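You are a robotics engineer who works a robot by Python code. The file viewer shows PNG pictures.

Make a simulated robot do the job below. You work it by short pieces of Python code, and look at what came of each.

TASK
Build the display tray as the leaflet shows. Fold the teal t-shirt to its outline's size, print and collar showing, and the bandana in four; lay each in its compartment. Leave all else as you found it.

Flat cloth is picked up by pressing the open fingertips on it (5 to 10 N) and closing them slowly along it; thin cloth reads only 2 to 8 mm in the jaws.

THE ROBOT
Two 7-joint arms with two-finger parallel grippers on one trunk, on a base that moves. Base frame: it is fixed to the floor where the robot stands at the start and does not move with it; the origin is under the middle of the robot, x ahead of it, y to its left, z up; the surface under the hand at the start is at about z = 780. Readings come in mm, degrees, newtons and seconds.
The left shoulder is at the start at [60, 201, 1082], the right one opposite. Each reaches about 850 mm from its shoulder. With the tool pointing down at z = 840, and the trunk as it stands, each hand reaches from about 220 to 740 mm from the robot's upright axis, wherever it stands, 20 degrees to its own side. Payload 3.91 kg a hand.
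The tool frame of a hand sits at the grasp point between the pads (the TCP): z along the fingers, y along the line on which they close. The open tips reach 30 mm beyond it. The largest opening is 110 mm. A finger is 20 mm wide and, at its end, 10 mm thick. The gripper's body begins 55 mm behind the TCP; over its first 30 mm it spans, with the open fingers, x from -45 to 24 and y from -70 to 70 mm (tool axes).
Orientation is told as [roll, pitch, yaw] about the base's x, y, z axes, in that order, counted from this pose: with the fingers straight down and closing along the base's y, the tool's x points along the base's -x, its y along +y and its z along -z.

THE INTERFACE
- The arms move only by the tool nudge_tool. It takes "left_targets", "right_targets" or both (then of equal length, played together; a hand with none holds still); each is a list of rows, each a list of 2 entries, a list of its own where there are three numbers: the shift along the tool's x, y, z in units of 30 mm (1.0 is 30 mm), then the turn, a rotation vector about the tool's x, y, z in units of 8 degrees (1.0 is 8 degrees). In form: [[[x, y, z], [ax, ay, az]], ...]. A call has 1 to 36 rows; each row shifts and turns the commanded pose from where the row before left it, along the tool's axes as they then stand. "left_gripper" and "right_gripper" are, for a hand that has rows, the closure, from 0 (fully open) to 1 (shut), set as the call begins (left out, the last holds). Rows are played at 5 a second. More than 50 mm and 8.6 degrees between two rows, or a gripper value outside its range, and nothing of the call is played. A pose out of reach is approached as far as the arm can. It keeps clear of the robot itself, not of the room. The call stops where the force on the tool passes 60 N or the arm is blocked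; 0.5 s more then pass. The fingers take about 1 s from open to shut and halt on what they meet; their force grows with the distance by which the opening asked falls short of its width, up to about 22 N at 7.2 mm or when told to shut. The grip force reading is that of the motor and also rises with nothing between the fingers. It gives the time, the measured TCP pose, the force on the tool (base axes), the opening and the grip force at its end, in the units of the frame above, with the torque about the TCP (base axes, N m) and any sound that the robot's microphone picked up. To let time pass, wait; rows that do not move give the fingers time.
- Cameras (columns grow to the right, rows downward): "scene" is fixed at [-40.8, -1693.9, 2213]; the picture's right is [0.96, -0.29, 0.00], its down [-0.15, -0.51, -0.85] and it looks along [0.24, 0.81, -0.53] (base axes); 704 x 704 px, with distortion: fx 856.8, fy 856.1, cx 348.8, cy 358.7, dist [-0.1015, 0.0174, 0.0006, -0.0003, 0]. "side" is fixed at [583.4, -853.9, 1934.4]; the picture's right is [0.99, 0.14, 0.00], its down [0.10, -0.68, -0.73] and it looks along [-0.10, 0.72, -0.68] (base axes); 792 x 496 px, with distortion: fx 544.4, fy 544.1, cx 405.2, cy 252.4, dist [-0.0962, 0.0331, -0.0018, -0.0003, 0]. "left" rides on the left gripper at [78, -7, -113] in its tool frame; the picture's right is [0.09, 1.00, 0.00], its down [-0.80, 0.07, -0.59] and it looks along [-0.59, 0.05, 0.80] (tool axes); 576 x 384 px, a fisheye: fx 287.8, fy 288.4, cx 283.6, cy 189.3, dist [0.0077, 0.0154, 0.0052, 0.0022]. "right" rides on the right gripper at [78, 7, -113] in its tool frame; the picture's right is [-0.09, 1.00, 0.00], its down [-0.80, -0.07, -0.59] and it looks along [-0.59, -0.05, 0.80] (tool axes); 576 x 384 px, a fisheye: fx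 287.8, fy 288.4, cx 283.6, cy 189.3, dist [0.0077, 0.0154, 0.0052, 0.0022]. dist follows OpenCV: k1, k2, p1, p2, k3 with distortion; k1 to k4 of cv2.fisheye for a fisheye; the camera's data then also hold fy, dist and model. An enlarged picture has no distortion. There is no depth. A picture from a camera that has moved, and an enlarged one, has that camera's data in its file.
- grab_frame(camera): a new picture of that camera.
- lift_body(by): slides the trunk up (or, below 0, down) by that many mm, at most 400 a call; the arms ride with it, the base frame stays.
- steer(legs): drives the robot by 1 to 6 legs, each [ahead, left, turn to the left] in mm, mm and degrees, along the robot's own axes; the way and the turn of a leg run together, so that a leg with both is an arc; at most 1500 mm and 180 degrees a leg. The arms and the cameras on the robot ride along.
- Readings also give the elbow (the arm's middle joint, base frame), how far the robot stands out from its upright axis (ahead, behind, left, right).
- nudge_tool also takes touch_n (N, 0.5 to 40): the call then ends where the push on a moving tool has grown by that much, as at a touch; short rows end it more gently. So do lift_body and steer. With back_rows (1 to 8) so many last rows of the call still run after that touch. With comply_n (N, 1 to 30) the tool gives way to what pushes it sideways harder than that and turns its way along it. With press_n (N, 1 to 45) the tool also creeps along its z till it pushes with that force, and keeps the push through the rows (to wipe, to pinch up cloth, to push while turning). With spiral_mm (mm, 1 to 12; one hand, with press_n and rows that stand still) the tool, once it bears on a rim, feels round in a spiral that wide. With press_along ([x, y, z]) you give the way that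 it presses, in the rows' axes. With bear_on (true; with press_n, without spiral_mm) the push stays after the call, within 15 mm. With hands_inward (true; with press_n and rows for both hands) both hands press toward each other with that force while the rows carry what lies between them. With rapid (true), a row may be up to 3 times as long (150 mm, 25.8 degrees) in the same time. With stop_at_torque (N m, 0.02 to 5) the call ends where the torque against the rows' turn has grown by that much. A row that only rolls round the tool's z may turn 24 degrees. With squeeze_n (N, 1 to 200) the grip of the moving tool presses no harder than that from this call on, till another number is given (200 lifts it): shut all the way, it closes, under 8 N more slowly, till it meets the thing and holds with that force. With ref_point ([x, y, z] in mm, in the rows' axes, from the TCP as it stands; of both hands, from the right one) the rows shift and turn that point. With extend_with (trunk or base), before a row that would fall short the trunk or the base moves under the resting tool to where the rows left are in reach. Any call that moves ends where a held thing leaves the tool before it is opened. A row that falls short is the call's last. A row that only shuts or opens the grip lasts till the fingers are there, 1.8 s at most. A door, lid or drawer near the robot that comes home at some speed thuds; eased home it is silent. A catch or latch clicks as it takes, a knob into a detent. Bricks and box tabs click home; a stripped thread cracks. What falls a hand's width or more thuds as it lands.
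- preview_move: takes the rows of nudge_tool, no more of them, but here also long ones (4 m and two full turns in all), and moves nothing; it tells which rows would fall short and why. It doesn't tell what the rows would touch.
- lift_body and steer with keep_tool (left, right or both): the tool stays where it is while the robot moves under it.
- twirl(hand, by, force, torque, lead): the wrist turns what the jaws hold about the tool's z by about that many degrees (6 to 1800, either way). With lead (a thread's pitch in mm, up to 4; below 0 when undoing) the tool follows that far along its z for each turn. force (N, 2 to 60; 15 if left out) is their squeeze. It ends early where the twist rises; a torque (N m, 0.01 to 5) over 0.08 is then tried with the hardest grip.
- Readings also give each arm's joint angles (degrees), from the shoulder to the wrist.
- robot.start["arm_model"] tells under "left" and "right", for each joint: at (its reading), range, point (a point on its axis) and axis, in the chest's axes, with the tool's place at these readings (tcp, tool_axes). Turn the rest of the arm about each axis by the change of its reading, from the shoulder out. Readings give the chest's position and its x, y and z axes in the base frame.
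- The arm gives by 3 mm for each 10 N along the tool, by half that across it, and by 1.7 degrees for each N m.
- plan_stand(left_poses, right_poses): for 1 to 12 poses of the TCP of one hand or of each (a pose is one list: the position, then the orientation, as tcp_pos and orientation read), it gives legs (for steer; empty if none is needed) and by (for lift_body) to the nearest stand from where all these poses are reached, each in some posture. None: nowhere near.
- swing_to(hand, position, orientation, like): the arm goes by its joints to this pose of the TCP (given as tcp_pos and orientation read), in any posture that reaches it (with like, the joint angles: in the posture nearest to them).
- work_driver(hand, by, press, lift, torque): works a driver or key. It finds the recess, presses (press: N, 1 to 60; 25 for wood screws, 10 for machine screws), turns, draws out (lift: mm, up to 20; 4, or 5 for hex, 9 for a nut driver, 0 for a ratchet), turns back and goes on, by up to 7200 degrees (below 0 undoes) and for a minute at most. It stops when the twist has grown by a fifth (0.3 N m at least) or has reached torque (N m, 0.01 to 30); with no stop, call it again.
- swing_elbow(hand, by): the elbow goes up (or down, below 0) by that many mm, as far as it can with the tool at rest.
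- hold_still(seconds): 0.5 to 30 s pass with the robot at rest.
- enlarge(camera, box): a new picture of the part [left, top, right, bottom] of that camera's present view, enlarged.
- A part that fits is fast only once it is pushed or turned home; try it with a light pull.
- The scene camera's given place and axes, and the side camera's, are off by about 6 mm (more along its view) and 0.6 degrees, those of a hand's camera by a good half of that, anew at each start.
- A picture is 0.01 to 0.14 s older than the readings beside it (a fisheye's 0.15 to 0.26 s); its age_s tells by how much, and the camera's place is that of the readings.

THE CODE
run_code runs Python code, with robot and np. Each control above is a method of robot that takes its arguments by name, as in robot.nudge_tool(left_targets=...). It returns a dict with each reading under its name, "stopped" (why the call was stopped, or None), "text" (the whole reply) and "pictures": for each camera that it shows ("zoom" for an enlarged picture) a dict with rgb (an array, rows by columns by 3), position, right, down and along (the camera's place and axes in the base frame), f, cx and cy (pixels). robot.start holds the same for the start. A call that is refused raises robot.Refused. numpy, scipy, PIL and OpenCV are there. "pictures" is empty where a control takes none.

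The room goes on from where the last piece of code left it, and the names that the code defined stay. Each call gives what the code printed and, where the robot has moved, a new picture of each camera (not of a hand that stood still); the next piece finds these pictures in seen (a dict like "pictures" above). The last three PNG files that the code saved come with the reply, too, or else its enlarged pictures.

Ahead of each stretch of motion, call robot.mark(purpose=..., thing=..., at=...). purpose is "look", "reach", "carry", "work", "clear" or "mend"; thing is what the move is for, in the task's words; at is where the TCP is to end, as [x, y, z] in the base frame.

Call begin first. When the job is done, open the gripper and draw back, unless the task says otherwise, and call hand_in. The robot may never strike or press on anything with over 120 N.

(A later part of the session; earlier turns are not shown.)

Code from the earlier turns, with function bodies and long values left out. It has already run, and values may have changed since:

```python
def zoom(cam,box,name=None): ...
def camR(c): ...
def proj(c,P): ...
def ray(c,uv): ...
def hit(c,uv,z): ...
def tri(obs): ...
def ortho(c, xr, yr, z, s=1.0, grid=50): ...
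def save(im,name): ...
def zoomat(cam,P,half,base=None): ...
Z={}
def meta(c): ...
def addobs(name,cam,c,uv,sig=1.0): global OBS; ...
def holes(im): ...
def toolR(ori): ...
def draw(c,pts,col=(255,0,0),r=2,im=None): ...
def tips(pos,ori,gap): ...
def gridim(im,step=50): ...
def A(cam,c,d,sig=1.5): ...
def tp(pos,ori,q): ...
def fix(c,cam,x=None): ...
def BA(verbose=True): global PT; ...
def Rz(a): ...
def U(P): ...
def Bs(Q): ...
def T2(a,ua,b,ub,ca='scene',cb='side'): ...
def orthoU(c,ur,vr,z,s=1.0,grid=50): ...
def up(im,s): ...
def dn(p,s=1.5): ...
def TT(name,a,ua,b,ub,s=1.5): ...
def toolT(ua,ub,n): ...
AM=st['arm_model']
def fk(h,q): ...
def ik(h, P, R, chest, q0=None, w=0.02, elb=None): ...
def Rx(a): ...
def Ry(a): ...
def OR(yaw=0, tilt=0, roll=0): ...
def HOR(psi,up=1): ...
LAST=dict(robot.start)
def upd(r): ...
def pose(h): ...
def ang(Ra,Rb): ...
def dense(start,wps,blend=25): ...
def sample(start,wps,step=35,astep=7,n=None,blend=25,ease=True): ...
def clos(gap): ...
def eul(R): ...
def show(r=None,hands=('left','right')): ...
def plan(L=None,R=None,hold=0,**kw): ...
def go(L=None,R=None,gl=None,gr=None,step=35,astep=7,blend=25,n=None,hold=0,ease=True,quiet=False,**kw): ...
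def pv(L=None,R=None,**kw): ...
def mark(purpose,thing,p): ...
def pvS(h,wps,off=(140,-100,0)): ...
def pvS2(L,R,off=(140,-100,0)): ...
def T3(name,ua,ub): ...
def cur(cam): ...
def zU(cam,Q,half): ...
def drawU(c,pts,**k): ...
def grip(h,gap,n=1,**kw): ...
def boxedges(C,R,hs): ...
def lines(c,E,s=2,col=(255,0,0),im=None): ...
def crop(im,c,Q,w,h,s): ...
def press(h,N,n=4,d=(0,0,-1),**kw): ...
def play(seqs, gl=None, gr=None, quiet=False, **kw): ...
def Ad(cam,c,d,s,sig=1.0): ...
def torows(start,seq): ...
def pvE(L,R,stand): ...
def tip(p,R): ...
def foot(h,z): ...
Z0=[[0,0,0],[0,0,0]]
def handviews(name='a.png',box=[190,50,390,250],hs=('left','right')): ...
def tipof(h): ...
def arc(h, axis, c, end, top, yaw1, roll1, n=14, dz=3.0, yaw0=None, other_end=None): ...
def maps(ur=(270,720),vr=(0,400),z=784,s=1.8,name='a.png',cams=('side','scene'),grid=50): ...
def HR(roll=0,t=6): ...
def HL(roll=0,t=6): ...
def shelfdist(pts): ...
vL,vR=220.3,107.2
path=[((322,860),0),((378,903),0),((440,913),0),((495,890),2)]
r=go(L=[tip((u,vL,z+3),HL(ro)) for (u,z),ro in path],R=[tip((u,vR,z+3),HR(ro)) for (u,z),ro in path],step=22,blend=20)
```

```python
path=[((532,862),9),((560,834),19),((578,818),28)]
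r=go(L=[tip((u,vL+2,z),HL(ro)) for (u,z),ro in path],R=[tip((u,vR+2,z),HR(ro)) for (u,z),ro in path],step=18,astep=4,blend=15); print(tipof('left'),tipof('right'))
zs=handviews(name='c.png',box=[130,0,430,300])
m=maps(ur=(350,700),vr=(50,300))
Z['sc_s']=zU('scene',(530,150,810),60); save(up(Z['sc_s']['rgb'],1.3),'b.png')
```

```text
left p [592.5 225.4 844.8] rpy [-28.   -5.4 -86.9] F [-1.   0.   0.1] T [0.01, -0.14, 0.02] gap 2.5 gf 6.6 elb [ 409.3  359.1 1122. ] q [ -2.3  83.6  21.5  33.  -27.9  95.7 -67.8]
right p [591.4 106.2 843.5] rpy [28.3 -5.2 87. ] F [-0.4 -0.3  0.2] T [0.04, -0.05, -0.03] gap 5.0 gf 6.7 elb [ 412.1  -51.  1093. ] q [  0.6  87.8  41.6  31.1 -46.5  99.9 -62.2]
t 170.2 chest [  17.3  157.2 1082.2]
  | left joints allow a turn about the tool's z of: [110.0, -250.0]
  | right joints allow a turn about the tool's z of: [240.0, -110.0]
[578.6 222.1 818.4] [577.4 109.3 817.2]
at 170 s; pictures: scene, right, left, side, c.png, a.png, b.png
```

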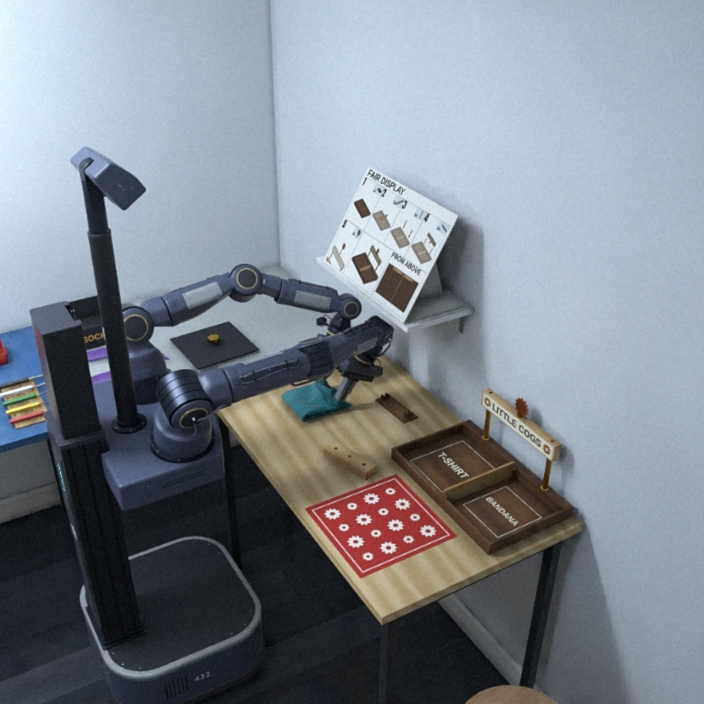

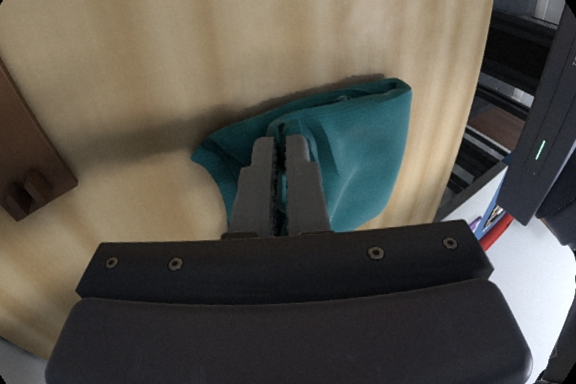

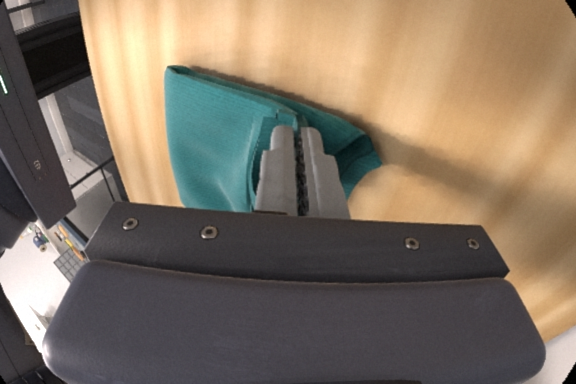

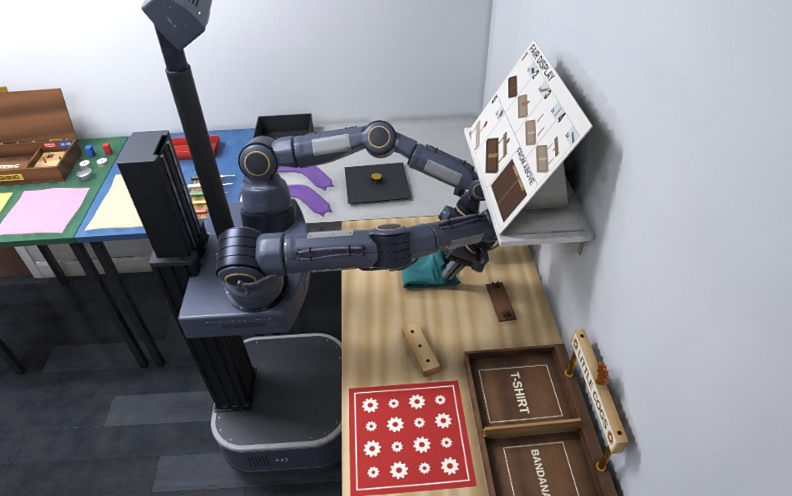

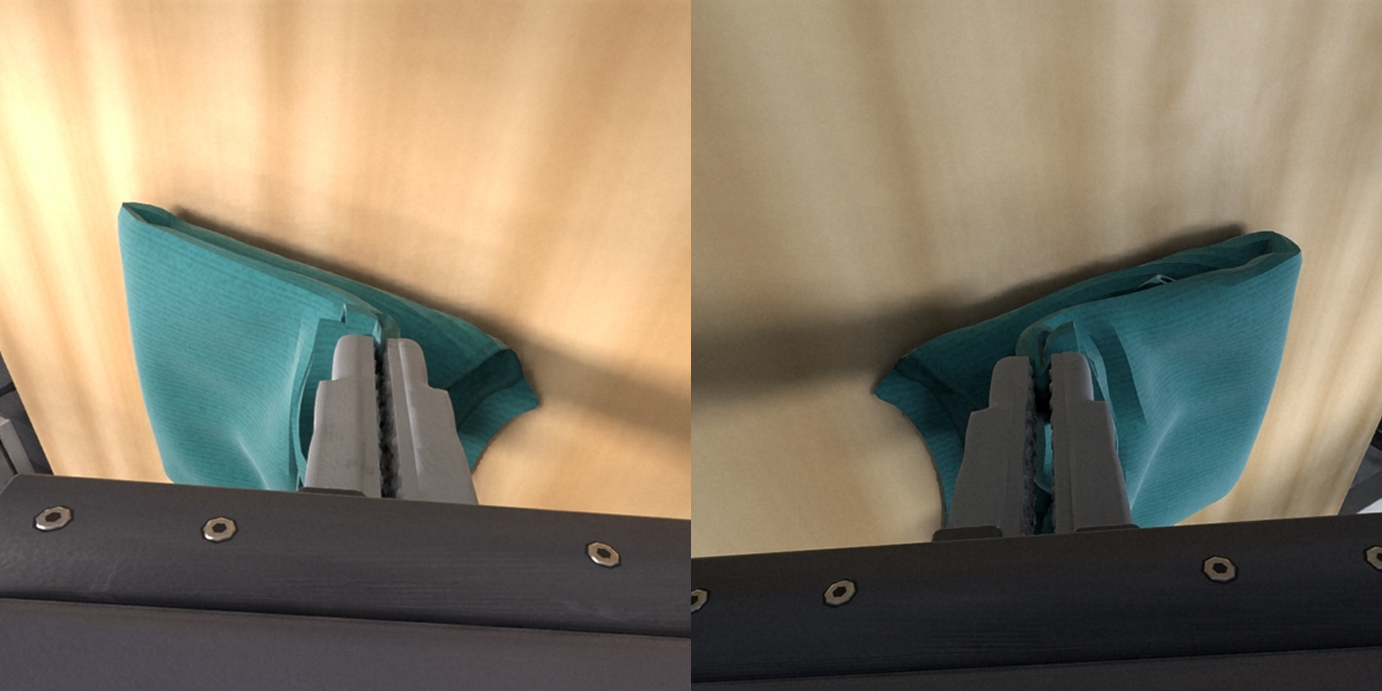

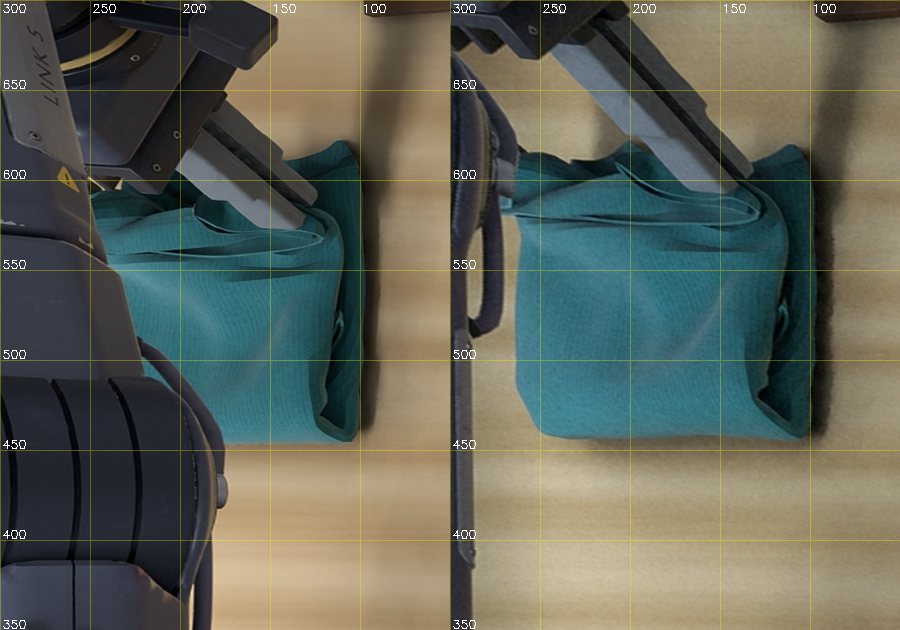

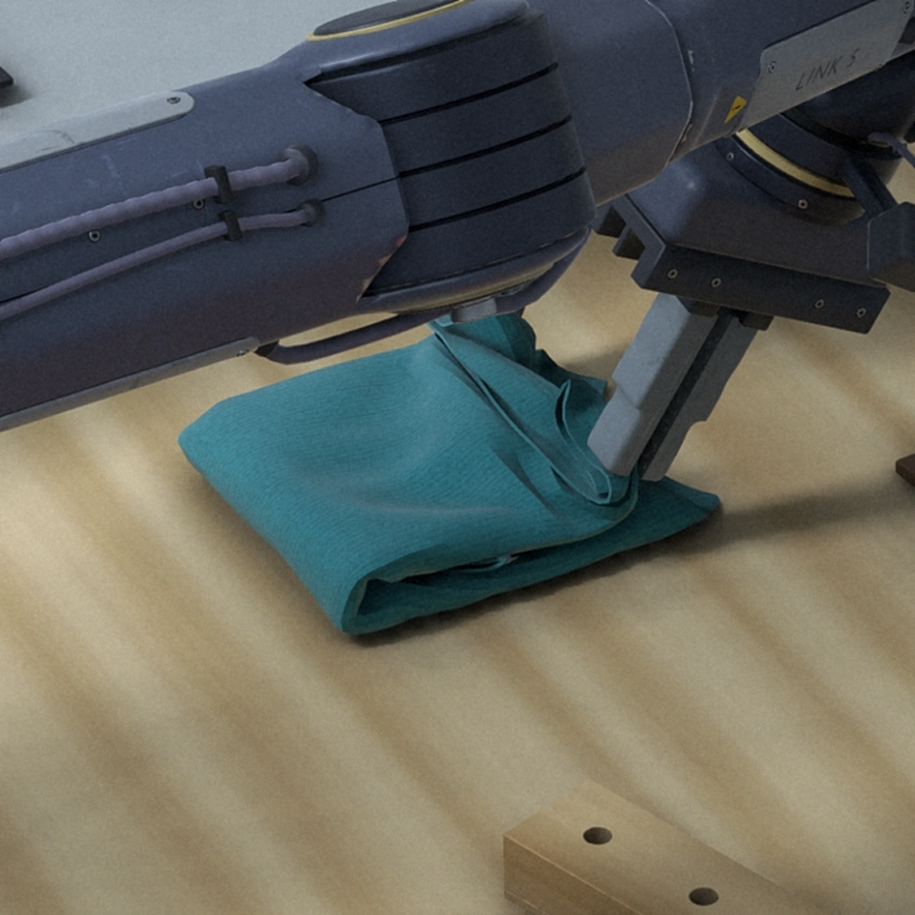

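```python
mark('clear','teal t-shirt',pose('right')[0])
tl,tr=tipof('left'),tipof('right')
r=go(L=[tip(tl+[3,0,0],HL(20))],R=[tip(tr+[3,0,0],HR(20))],gl=30,gr=30,n=3,hold=1)
zs=handviews(name='c.png',box=[170,20,400,250])
Z['sc_s']=zU('scene',(550,150,810),45); save(up(Z['sc_s']['rgb'],1.3),'b.png')
```

```text
left p [591.6 225.8 846.3] rpy [-20.2  -5.6 -88.1] F [-0.3 -0.1  0.2] T [0.03, -0.06, 0.0] gap 29.4 gf 0.1 elb [ 402.1  381.3 1158. ] q [ -1.   76.6  21.   46.7 -29.8  83.2 -65.2]
right p [590.9 105.4 845.7] rpy [20.3 -5.8 87.9] F [-0.1 -0.2  0.3] T [0.02, -0.04, -0.01] gap 30.2 gf 0.0 elb [ 407.4  -84.8 1121. ] q [  4.3  81.5  41.3  45.8 -48.5  88.3 -57.5]
t 171.4 chest [  17.3  157.3 1082.2]
  | left joints allow a turn about the tool's z of: [110.0, -260.0]
  | right joints allow a turn about the tool's z of: [250.0, -120.0]
at 172 s; pictures: scene, right, left, side, c.png, b.png
```

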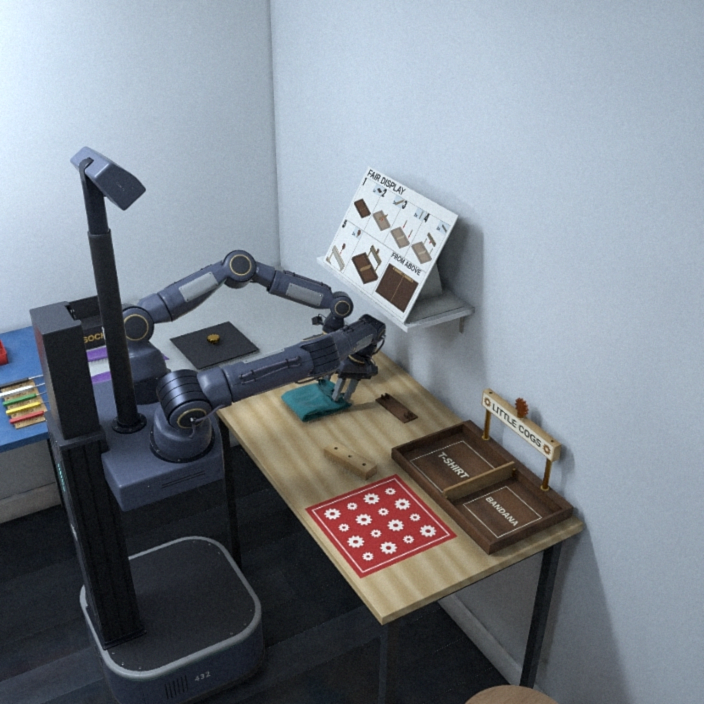

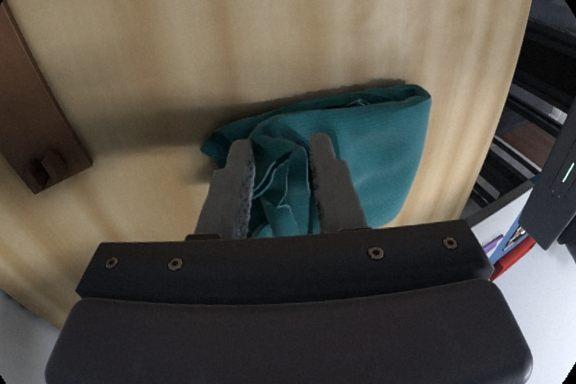

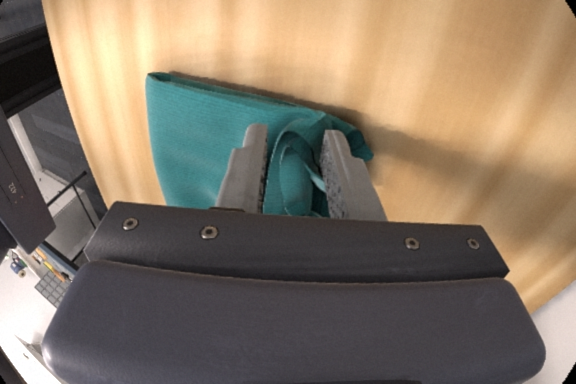

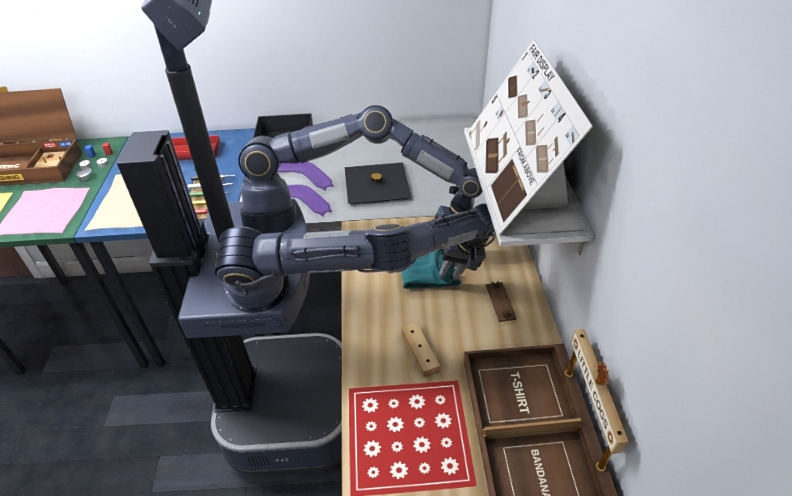

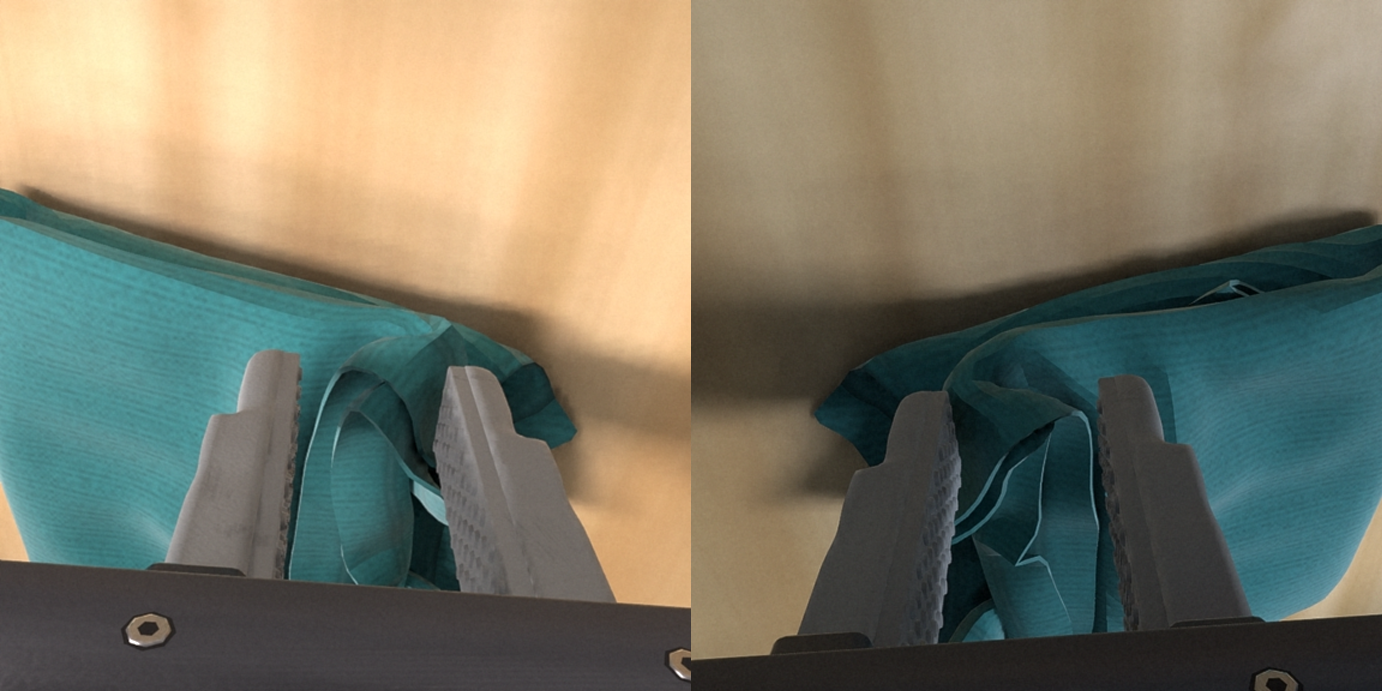

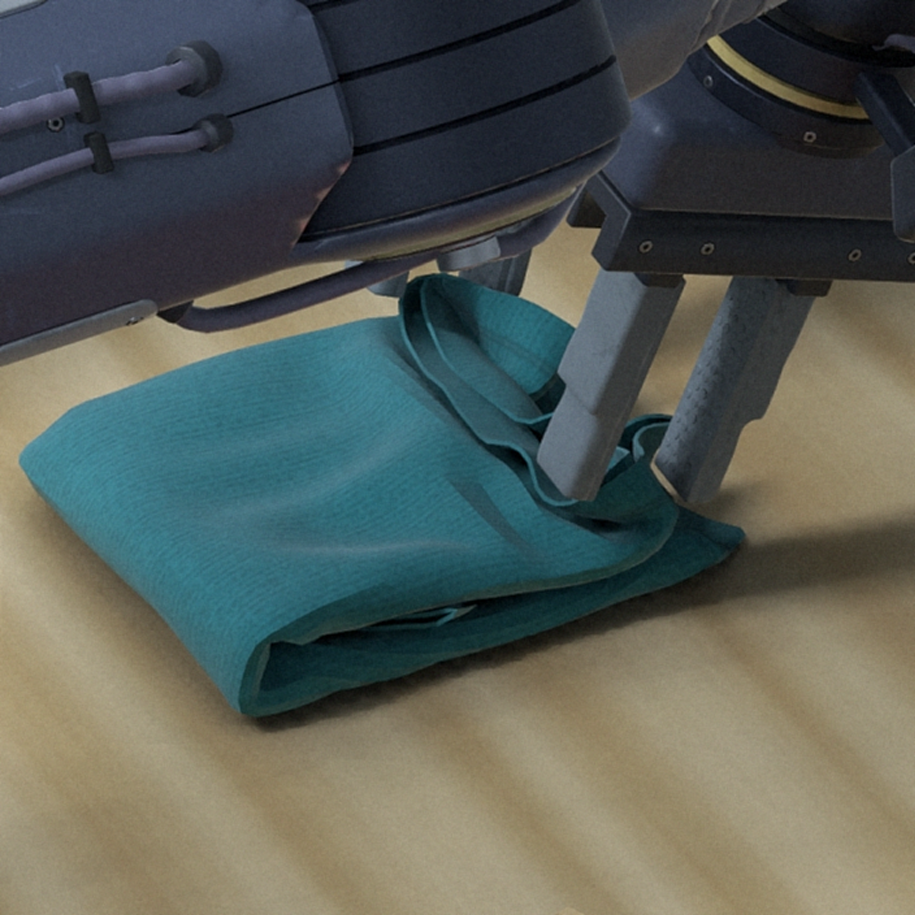

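```python
import inspect
print(tipof('left'),tipof('right'))
```

```text
[581.3 222.7 818.3] [580.6 108.6 817.7]
at 172 s; pictures: none, as the robot has not moved
```

```python
zs=handviews('a.png',[140,20,440,320])
z1=zU('side',[560,165,800],70); z2=zU('scene',[560,165,800],45)
save(z1['rgb'],'b.png'); save(z2['rgb'],'c.png')
print(LAST.keys()); print(pose('left'),pose('right'))
```

```text
dict_keys(['stopped', 'text', 'clock', 'left_tcp_pos', 'left_orientation', 'left_force', 'left_torque', 'left_finger_gap', 'left_gripper_force', 'left_joint angles', 'left_elbow', 'right_tcp_pos', 'right_orientation', 'right_force', 'right_torque', 'right_finger_gap', 'right_gripper_force', 'right_joint angles', 'right_elbow', 'trunk travel left (down, up)', 'robot x, y, heading', 'stands out', 'chest position', 'chest axes', 'pictures', 'arm_model', "left joints allow a turn about the tool's z of", "right joints allow a turn about the tool's z of", 'left_mean force', 'right_mean force', 'stopped in row 11 (right hand)', 'stopped in row 10 (left hand)', 'stopped in row 10 (right hand)'])
(array([591.6, 225.8, 846.3]), array([[-0. ,  0.9, -0.3],
       [ 1. , -0. , -0.1],
       [-0.1, -0.3, -0.9]])) (array([590.9, 105.4, 845.7]), array([[-0. , -0.9, -0.3],
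       [-1. , -0. ,  0.1],
       [-0.1,  0.3, -0.9]]))
at 172 s; pictures: a.png, b.png, c.png
```

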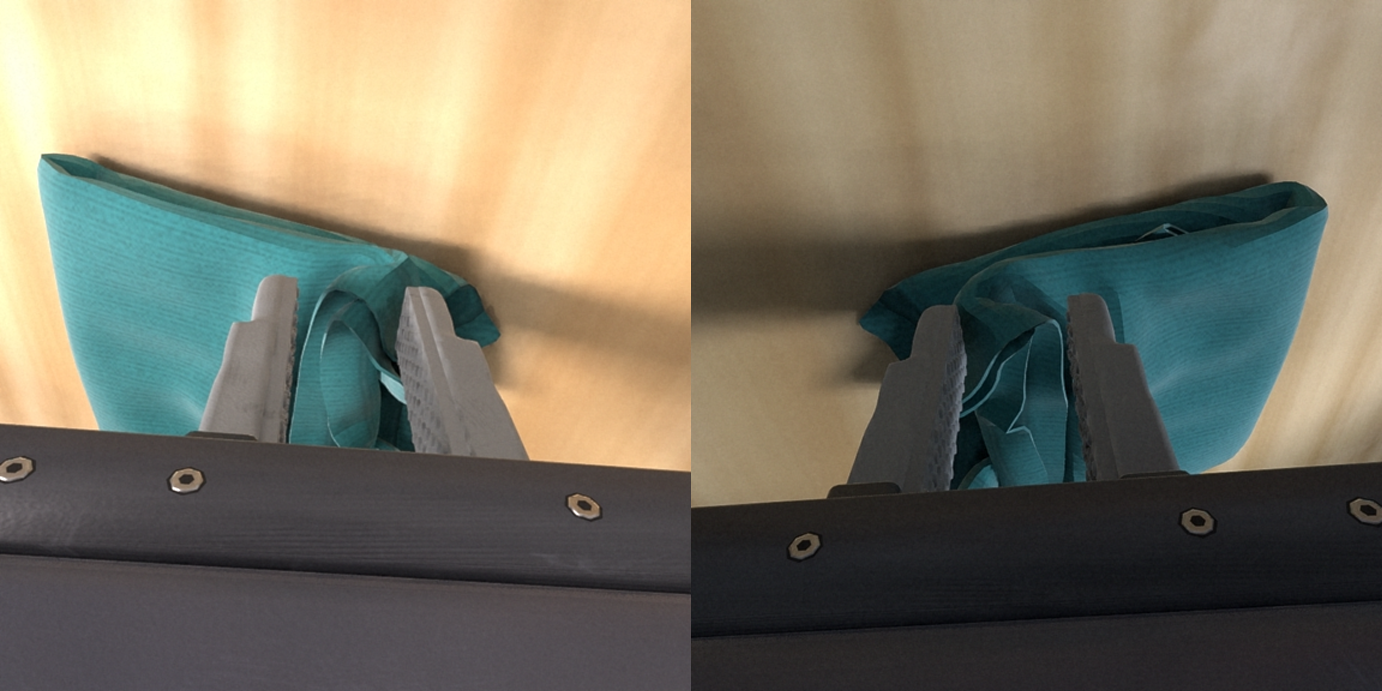

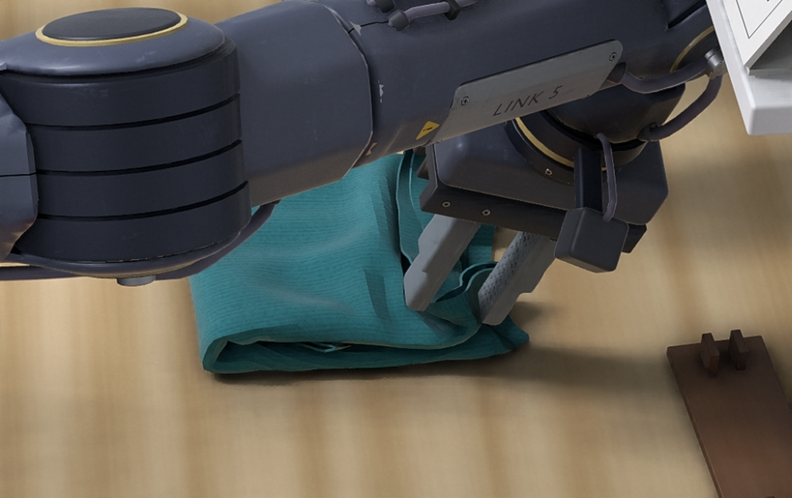

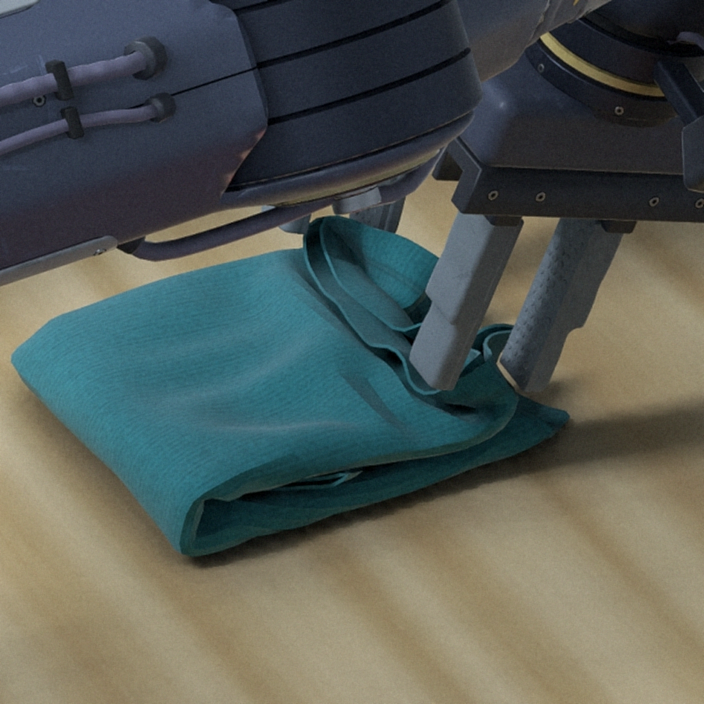

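```python
c1=fix(z1,'side'); c2=fix(z2,'scene')
def curve3(cA,A,cB,B):
    B=np.array(B,float); BB=np.vstack([B[i]+(B[i+1]-B[i])*t for i in range(len(B)-1) for t in np.linspace(0,1,25)])
    for a in A:
        oa=np.array(cA['position']); da=ray(cA,*a); da=da[1] if isinstance(da,tuple) else da
        best=None
        for b in BB:
            ob=np.array(cB['position']); db=ray(cB,*b); db=db[1] if isinstance(db,tuple) else db
            M=np.stack([da,-db],1); t=np.linalg.lstsq(M,ob-oa,rcond=None)[0]; e=np.linalg.norm(oa+da*t[0]-ob-db*t[1])
            if best is None or e<best[0]: best=(e,(oa+da*t[0]+ob+db*t[1])/2,b)
        print(a,U(best[1]).round(1),round(best[0],2),best[2].round())
try:
    curve3(c1,[(215,338),(280,342),(350,345),(420,349),(460,340),(478,320)],c2,[(205,500),(280,483),(350,468),(450,448),(500,425),(517,400)])
except Exception as e: print(e)
zr=zoom('side',[ (lambda u,v:u-22)(*proj(fix(cur('side'),'side'),Bs([575,120,810]))), proj(fix(cur('side'),'side'),Bs([575,120,810]))[1]-20, proj(fix(cur('side'),'side'),Bs([575,120,810]))[0]+28, proj(fix(cur('side'),'side'),Bs([575,120,810]))[1]+12])
save(zr['rgb'],'a.png')
```

```text
ray() takes 2 positional arguments but 3 were given
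at 172 s; pictures: a.png
```

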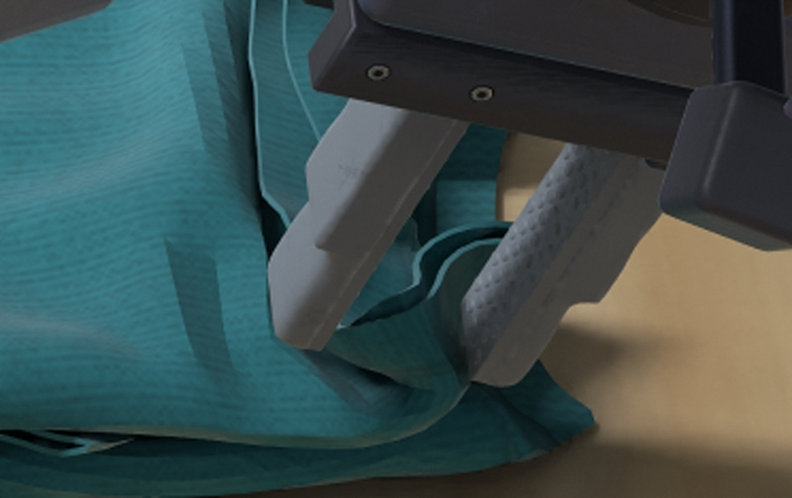

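```python
def curve3(cA,A,cB,B):
    B=np.array(B,float); BB=np.vstack([B[i]+(B[i+1]-B[i])*t for i in range(len(B)-1) for t in np.linspace(0,1,25)])
    out=[]
    for a in A:
        rs=[(tri([(cA,a),(cB,b)]),b) for b in BB]
        (P,e),b=min(rs,key=lambda x:x[0][1].sum()); print(a,U(P).round(1),e.round(1),b.round()); out.append(U(P))
    return out
print('edge'); curve3(c1,[(215,338),(280,342),(350,345),(420,349),(460,340),(478,320)],c2,[(205,500),(280,483),(350,468),(450,448),(500,425),(517,400)])
print('tail'); curve3(c1,[(402,170),(400,200),(402,240),(406,262)],c2,[(305,235),(310,280),(330,312),(360,338),(390,352),(410,385),(440,400)])
for h in('left','right'):
    p,R=pose(h); t=p+30*R[:,2]; print(h,t+20*R[:,1],t-20*R[:,1])
```

```text
edge
(215, 338) [461.1  96.4 812. ] [1.5 1.5] [205. 500.]
(280, 342) [493.5 100.7 803.4] [0. 0.] [277. 484.]
(350, 345) [528.6  97.3 801.4] [0. 0.] [367. 465.]
(420, 349) [562.9  88.9 803.9] [0. 0.] [460. 443.]
(460, 340) [584.5  97.  799.9] [0. 0.] [501. 424.]
(478, 320) [606.2 162.3 744.5] [0. 0.] [465. 441.]
tail
(402, 170) [570.8 219.2 803.8] [0.1 0.1] [308. 265.]
(400, 200) [567.5 201.9 798.8] [0.1 0.1] [322. 300.]
(402, 240) [563.9 166.9 804. ] [0.1 0.1] [359. 337.]
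(406, 262) [562.3 141.2 813.4] [0. 0.] [389. 351.]
left [600.1 222.7 811.4] [562.5 222.8 825.2]
right [561.8 108.6 824.6] [599.3 108.6 810.8]
at 172 s; pictures: none, as the robot has not moved
```

```python
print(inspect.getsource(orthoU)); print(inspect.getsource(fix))
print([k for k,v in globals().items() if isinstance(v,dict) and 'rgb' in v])
P0=robot.start['pictures']; print(P0.keys())
c=fix(P0['side'],'side')
a=orthoU(c,(260,700),(-100,430),783,1.6,50)
b=orthoU(fix(P0['scene'],'scene'),(260,700),(-100,430),783,1.6,50)
save(np.hstack([a,b]),'a.png')
```

```text
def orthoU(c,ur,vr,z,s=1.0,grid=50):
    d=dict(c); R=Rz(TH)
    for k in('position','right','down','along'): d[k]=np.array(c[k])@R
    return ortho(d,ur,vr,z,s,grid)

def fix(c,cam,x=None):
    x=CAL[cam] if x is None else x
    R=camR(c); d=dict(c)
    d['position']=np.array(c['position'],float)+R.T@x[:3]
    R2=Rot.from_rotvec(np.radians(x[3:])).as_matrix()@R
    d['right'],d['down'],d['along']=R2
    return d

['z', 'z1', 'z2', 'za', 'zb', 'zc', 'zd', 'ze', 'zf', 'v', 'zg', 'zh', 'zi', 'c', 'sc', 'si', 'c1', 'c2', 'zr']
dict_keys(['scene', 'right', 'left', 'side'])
at 172 s; pictures: a.png
```

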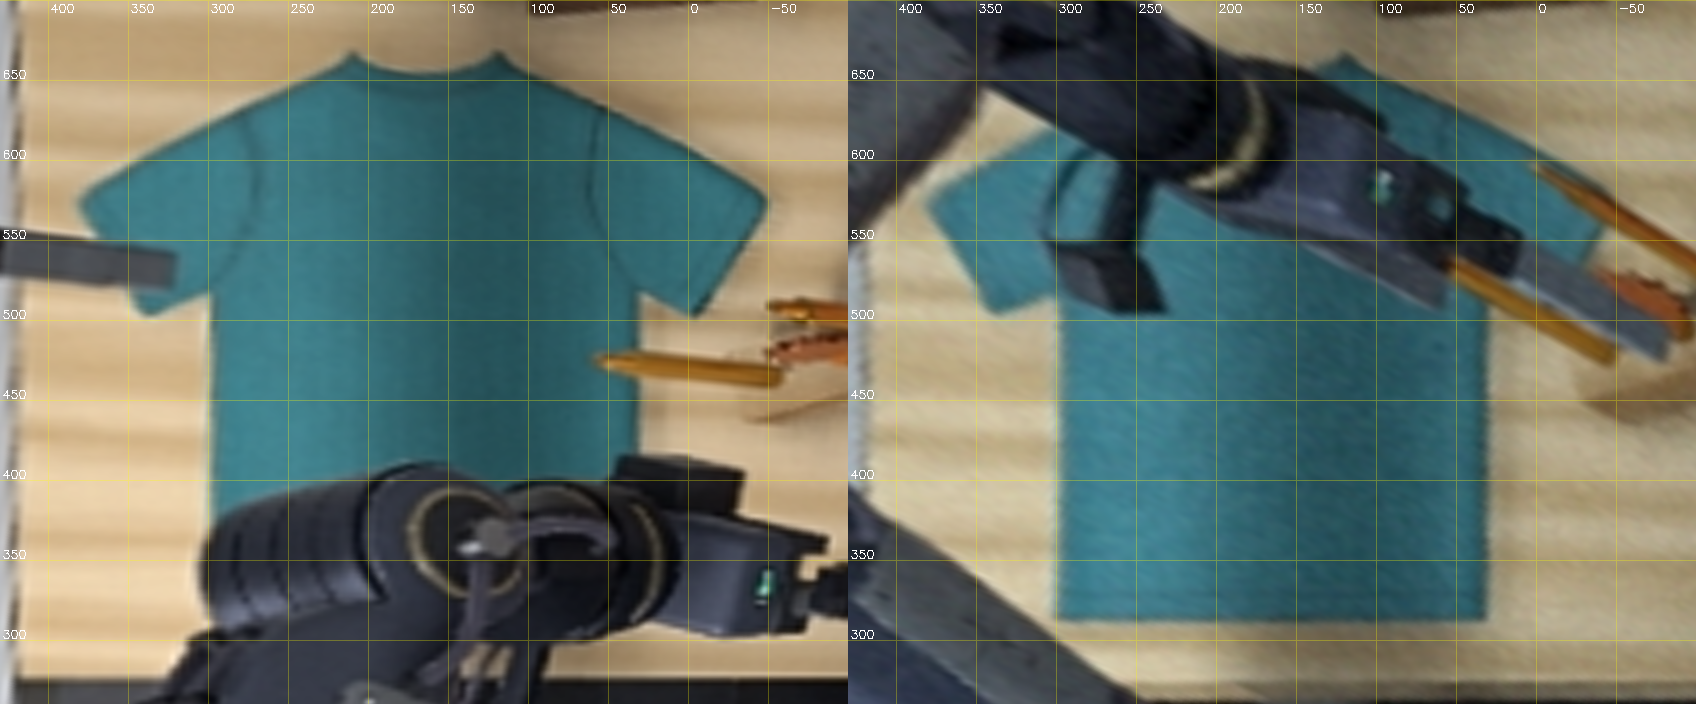

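```python
for h in('left','right'): print(h,np.array(AM[h]['range']).round().tolist(),np.round(LAST[h+'_joint angles']),LAST[h+" joints allow a turn about the tool's z of"])
ch=U(LAST['chest position']); print(ch, LAST['trunk travel left (down, up)'], LAST['stands out'])
def chain(h,wps,q0,stands):
    q=np.array(q0,float)
    for (p,R),st in zip(wps,stands):
        q,e,pts=ik(h,p,R,(np.array([st[0],st[1],st[2] if len(st)>2 else 1082.]),np.eye(3)),q)
        print(np.round(p),'err %.1f'%e,q.round(),'elb',pts[3].round(),'wr',pts[5].round(),'shelf %.0f'%shelfdist(pts))
    return q
S0=(17,157); S1=(17,-345)
for h,y in(('left',-90),('right',90)):
    print(h); s=np.sign(y)
    W=[tip((583,168,845),OR(y,0,0)),tip((468,166,785),OR(y,0,0)),tip((480,166,1000),OR(y,0,0)),tip((480,166,1000),OR(y/2,0,0)),tip((480,166,1000),OR(0,0,0)),tip((480,166,1000),OR(-y/2,0,0)),tip((480,166,1000),OR(-y,0,0)),
       tip((600,-268,1000),OR(-y,0,s*15)),tip((780,-268,975),OR(-y,0,s*30)),tip((650,-268,800),OR(-y,0,s*35))]
    print(W[-1][1][:,2])
    chain(h,W,LAST[h+'_joint angles'],[S0]*7+[S1]*3)
```

```text
left [[-129.0, 129.0], [-84.0, 118.0], [-147.0, 147.0], [2.0, 152.0], [-164.0, 164.0], [-115.0, 115.0], [-172.0, 172.0]] [ -1.  77.  21.  47. -30.  83. -65.] [110.0, -260.0]
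right [[-129.0, 129.0], [-84.0, 118.0], [-147.0, 147.0], [2.0, 152.0], [-164.0, 164.0], [-115.0, 115.0], [-172.0, 172.0]] [  4.  82.  41.  46. -48.  88. -58.] [250.0, -120.0]
[  17.3  157.3 1082.2] [-527.0, 63.0] [710.0, 290.0, 300.0, 320.0]
left
[ 0.6 -0.  -0.8]
[583. 168. 875.] err 0.0 [-10.  66.  17.  67. -40.  61. -48.] elb [ 380.  352. 1229.] wr [ 583.  168. 1080.] shelf 79
[468. 166. 815.] err 0.0 [-14.  62.  10.  94. -46.  41. -30.] elb [ 365.  342. 1256.] wr [ 468.  166. 1020.] shelf 208
[ 480.  166. 1030.] err 0.0 [-16.  41.  21.  87. -32.  70. -41.] elb [ 288.  387. 1343.] wr [ 480.  166. 1235.] shelf 171
[ 480.  166. 1030.] err 0.0 [-23.  40.  11.  87. -26.  67.  -0.] elb [ 275.  369. 1355.] wr [ 480.  166. 1235.] shelf 171
[ 480.  166. 1030.] err 0.0 [-29.  40.   1.  87. -20.  66.  40.] elb [ 262.  349. 1364.] wr [ 480.  166. 1235.] shelf 171
[ 480.  166. 1030.] err 0.0 [-36.  40. -10.  87. -13.  64.  80.] elb [ 249.  326. 1370.] wr [ 480.  166. 1235.] shelf 171
[ 480.  166. 1030.] err 0.0 [-44.  41. -21.  87.  -5.  64. 119.] elb [ 236.  302. 1374.] wr [ 480.  166. 1235.] shelf 171
[ 592. -268. 1029.] err 0.0 [-34.  44. -24.  79.  -9.  51. 110.] elb [ 268. -183. 1357.] wr [ 539. -268. 1227.] shelf 195
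[ 765. -268. 1001.] err 0.0 [-21.  67. -21.  41.  -8.  48. 106.] elb [ 364. -205. 1246.] wr [ 663. -268. 1179.] shelf 154
[ 633. -268.  825.] err 0.0 [-34.  70. -33.  88.  -1.  -1. 113.] elb [ 340. -270. 1251.] wr [ 515. -268.  993.] shelf 244
right
[ 0.6  0.  -0.8]
[583. 168. 875.] err 0.0 [ -3.  73.  38.  64. -60.  72. -39.] elb [ 398.  -63. 1179.] wr [ 583.  168. 1080.] shelf 79
[468. 166. 815.] err 0.0 [ -0.  70.  34.  92. -69.  57. -17.] elb [ 392.  -83. 1192.] wr [ 468.  166. 1020.] shelf 208
[ 480.  166. 1030.] err 0.0 [ -2.  51.  49.  85. -51.  81. -28.] elb [ 338. -107. 1286.] wr [ 480.  166. 1235.] shelf 171
[ 480.  166. 1030.] err 0.0 [ -7.  48.  40.  85. -45.  77.  14.] elb [ 324.  -95. 1306.] wr [ 480.  166. 1235.] shelf 171
[ 480.  166. 1030.] err 0.0 [-12.  45.  31.  85. -39.  74.  55.] elb [ 309.  -80. 1323.] wr [ 480.  166. 1235.] shelf 171
[ 480.  166. 1030.] err 0.0 [-18.  43.  22.  85. -33.  71.  96.] elb [ 295.  -63. 1338.] wr [ 480.  166. 1235.] shelf 171
[ 480.  166. 1030.] err 0.0 [-24.  42.  12.  85. -27.  68. 137.] elb [ 281.  -45. 1350.] wr [ 480.  166. 1235.] shelf 171
[ 592. -268. 1029.] err 0.0 [-30.  57.   8.  61. -35.  65. 137.] elb [ 320. -476. 1304.] wr [ 539. -268. 1227.] shelf 195
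[ 765. -268. 1001.] err 5.9 [-26.  90.   6.   2. -37.  70. 117.] elb [ 378. -406. 1137.] wr [ 656. -271. 1177.] shelf 163
[ 633. -268.  825.] err 0.0 [-44.  80. -29.  71. -31.  16. 155.] elb [ 313. -348. 1217.] wr [ 515. -268.  993.] shelf 246
at 172 s; pictures: none, as the robot has not moved
```

```python
Lw=[tip((584,224,846),HL(0)),tip((530,200,852),HL(0,4)),tip((466,166,838),HL(0,0))]
Rw=[tip((584,107,846),HR(0)),tip((500,75,865),HR(0)),tip((335,30,885),HR(0))]
pv(Lw,Rw,step=30,blend=15)
# clearance from the shelf along the way
for h,w in(('left',Lw),('right',Rw)):
    q=LAST[h+'_joint angles']; ds=[]
    for p,R in sample(pose(h),w,step=30,blend=15):
        q,e,pts=ik(h,p,R,(ch,np.eye(3)),q); ds.append(round(shelfdist(pts)))
    print(h,ds)
```

```text
13 rows: every row is in reach
left [67, 65, 71, 94, 116, 140, 164, 183, 191]
right [71, 66, 73, 97, 121, 146, 173, 201, 229, 257, 285, 306, 316]
at 172 s; pictures: scene, side
```

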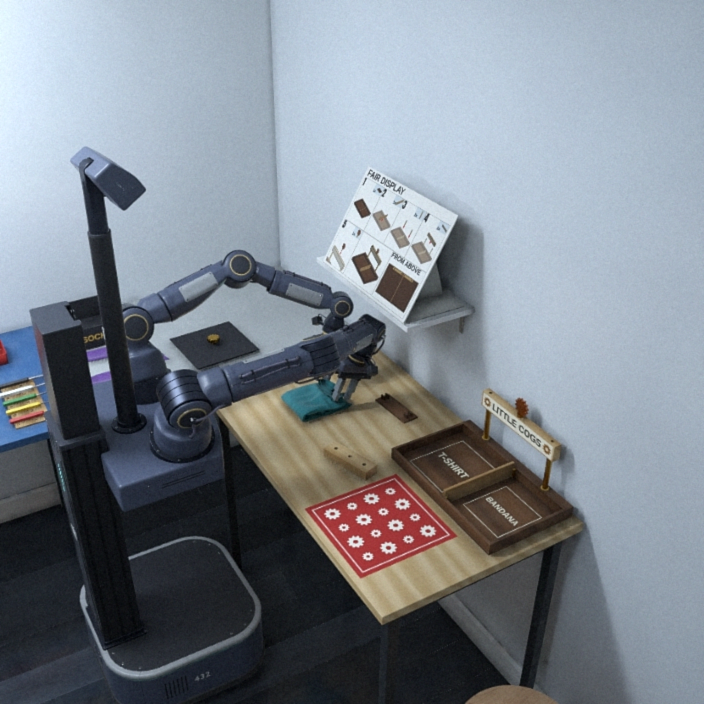

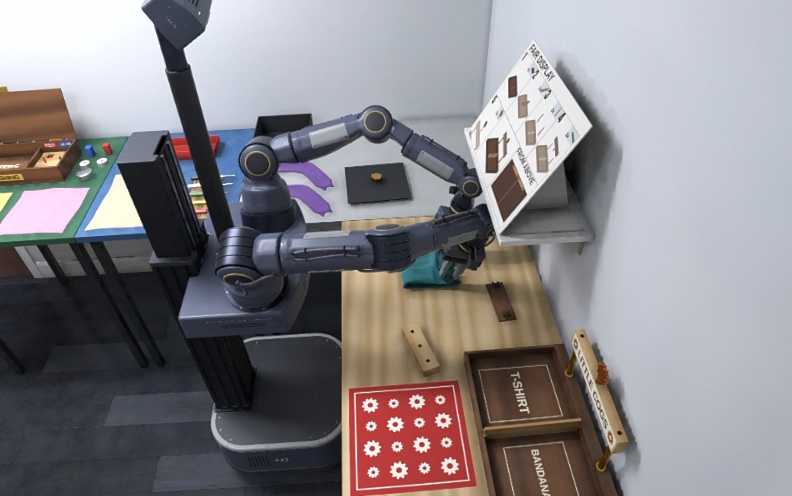

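```python
Lw=[tip((582,223,828),HL(5)),tip((580,223,844),HL(-2)),tip((530,200,852),HL(0,4)),tip((466,166,838),HL(0,0))]
Rw=[tip((582,108,828),HR(5)),tip((580,106,845),HR(-2)),tip((500,75,865),HR(0)),tip((335,30,885),HR(0))]
a=plan(Lw,Rw,step=30,blend=12); n=len(a['left_targets'])
for h,w in(('left',Lw),('right',Rw)):
    q=LAST[h+'_joint angles']; ds=[]
    for p,R in sample(pose(h),w,step=30,blend=12,n=n):
        q,e,pts=ik(h,p,R,(ch,np.eye(3)),q); ds.append(round(shelfdist(pts)))
    print(h,ds)
sl=sample(pose('left'),Lw,step=30,blend=12,n=n); sr=sample(pose('right'),Rw,step=30,blend=12,n=n)
print([round(np.linalg.norm((a_[0]-205*a_[1][:,2])-(b_[0]-205*b_[1][:,2]))) for a_,b_ in zip(sl,sr)])
mark('reach','teal t-shirt',Lw[-1][0])
r=go(Lw,Rw,gl=40,step=30,blend=12)
maps((400,680),(50,280),800,2.4,'a.png'); handviews('b.png',[120,20,460,320],hs=('left',))
```

```text
left [70, 70, 73, 78, 85, 100, 112, 125, 140, 157, 173, 185, 191]
right [73, 73, 81, 101, 122, 144, 171, 199, 227, 256, 284, 306, 316]
[164, 165, 168, 178, 189, 193, 195, 198, 200, 203, 207, 210, 212]
left p [465.8 165.1 868.3] rpy [  0.    0.  -90.1] F [ 0.4  0.  -0.1] T [0.01, 0.05, 0.01] gap 39.5 gf 0.1 elb [ 342.8  360.1 1287. ] q [-14.4  55.5  14.3  96.  -43.3  47.1 -31.8]
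right p [334.1  27.2 914.3] rpy [-0.4 -6.  90. ] F [-0.2 -0.1  0.5] T [0.01, -0.03, 0.0] gap 30.2 gf 0.1 elb [ 245.9 -224.1 1312. ] q [ 27.9  35.   48.4 132.3 -61.2  46.1 -21.5]
t 175.3 chest [  15.9  156.6 1082.8]
  | left joints allow a turn about the tool's z of: [150.0, -280.0]
  | right joints allow a turn about the tool's z of: [310.0, -160.0]
at 175 s; pictures: scene, right, left, side, a.png, b.png
```

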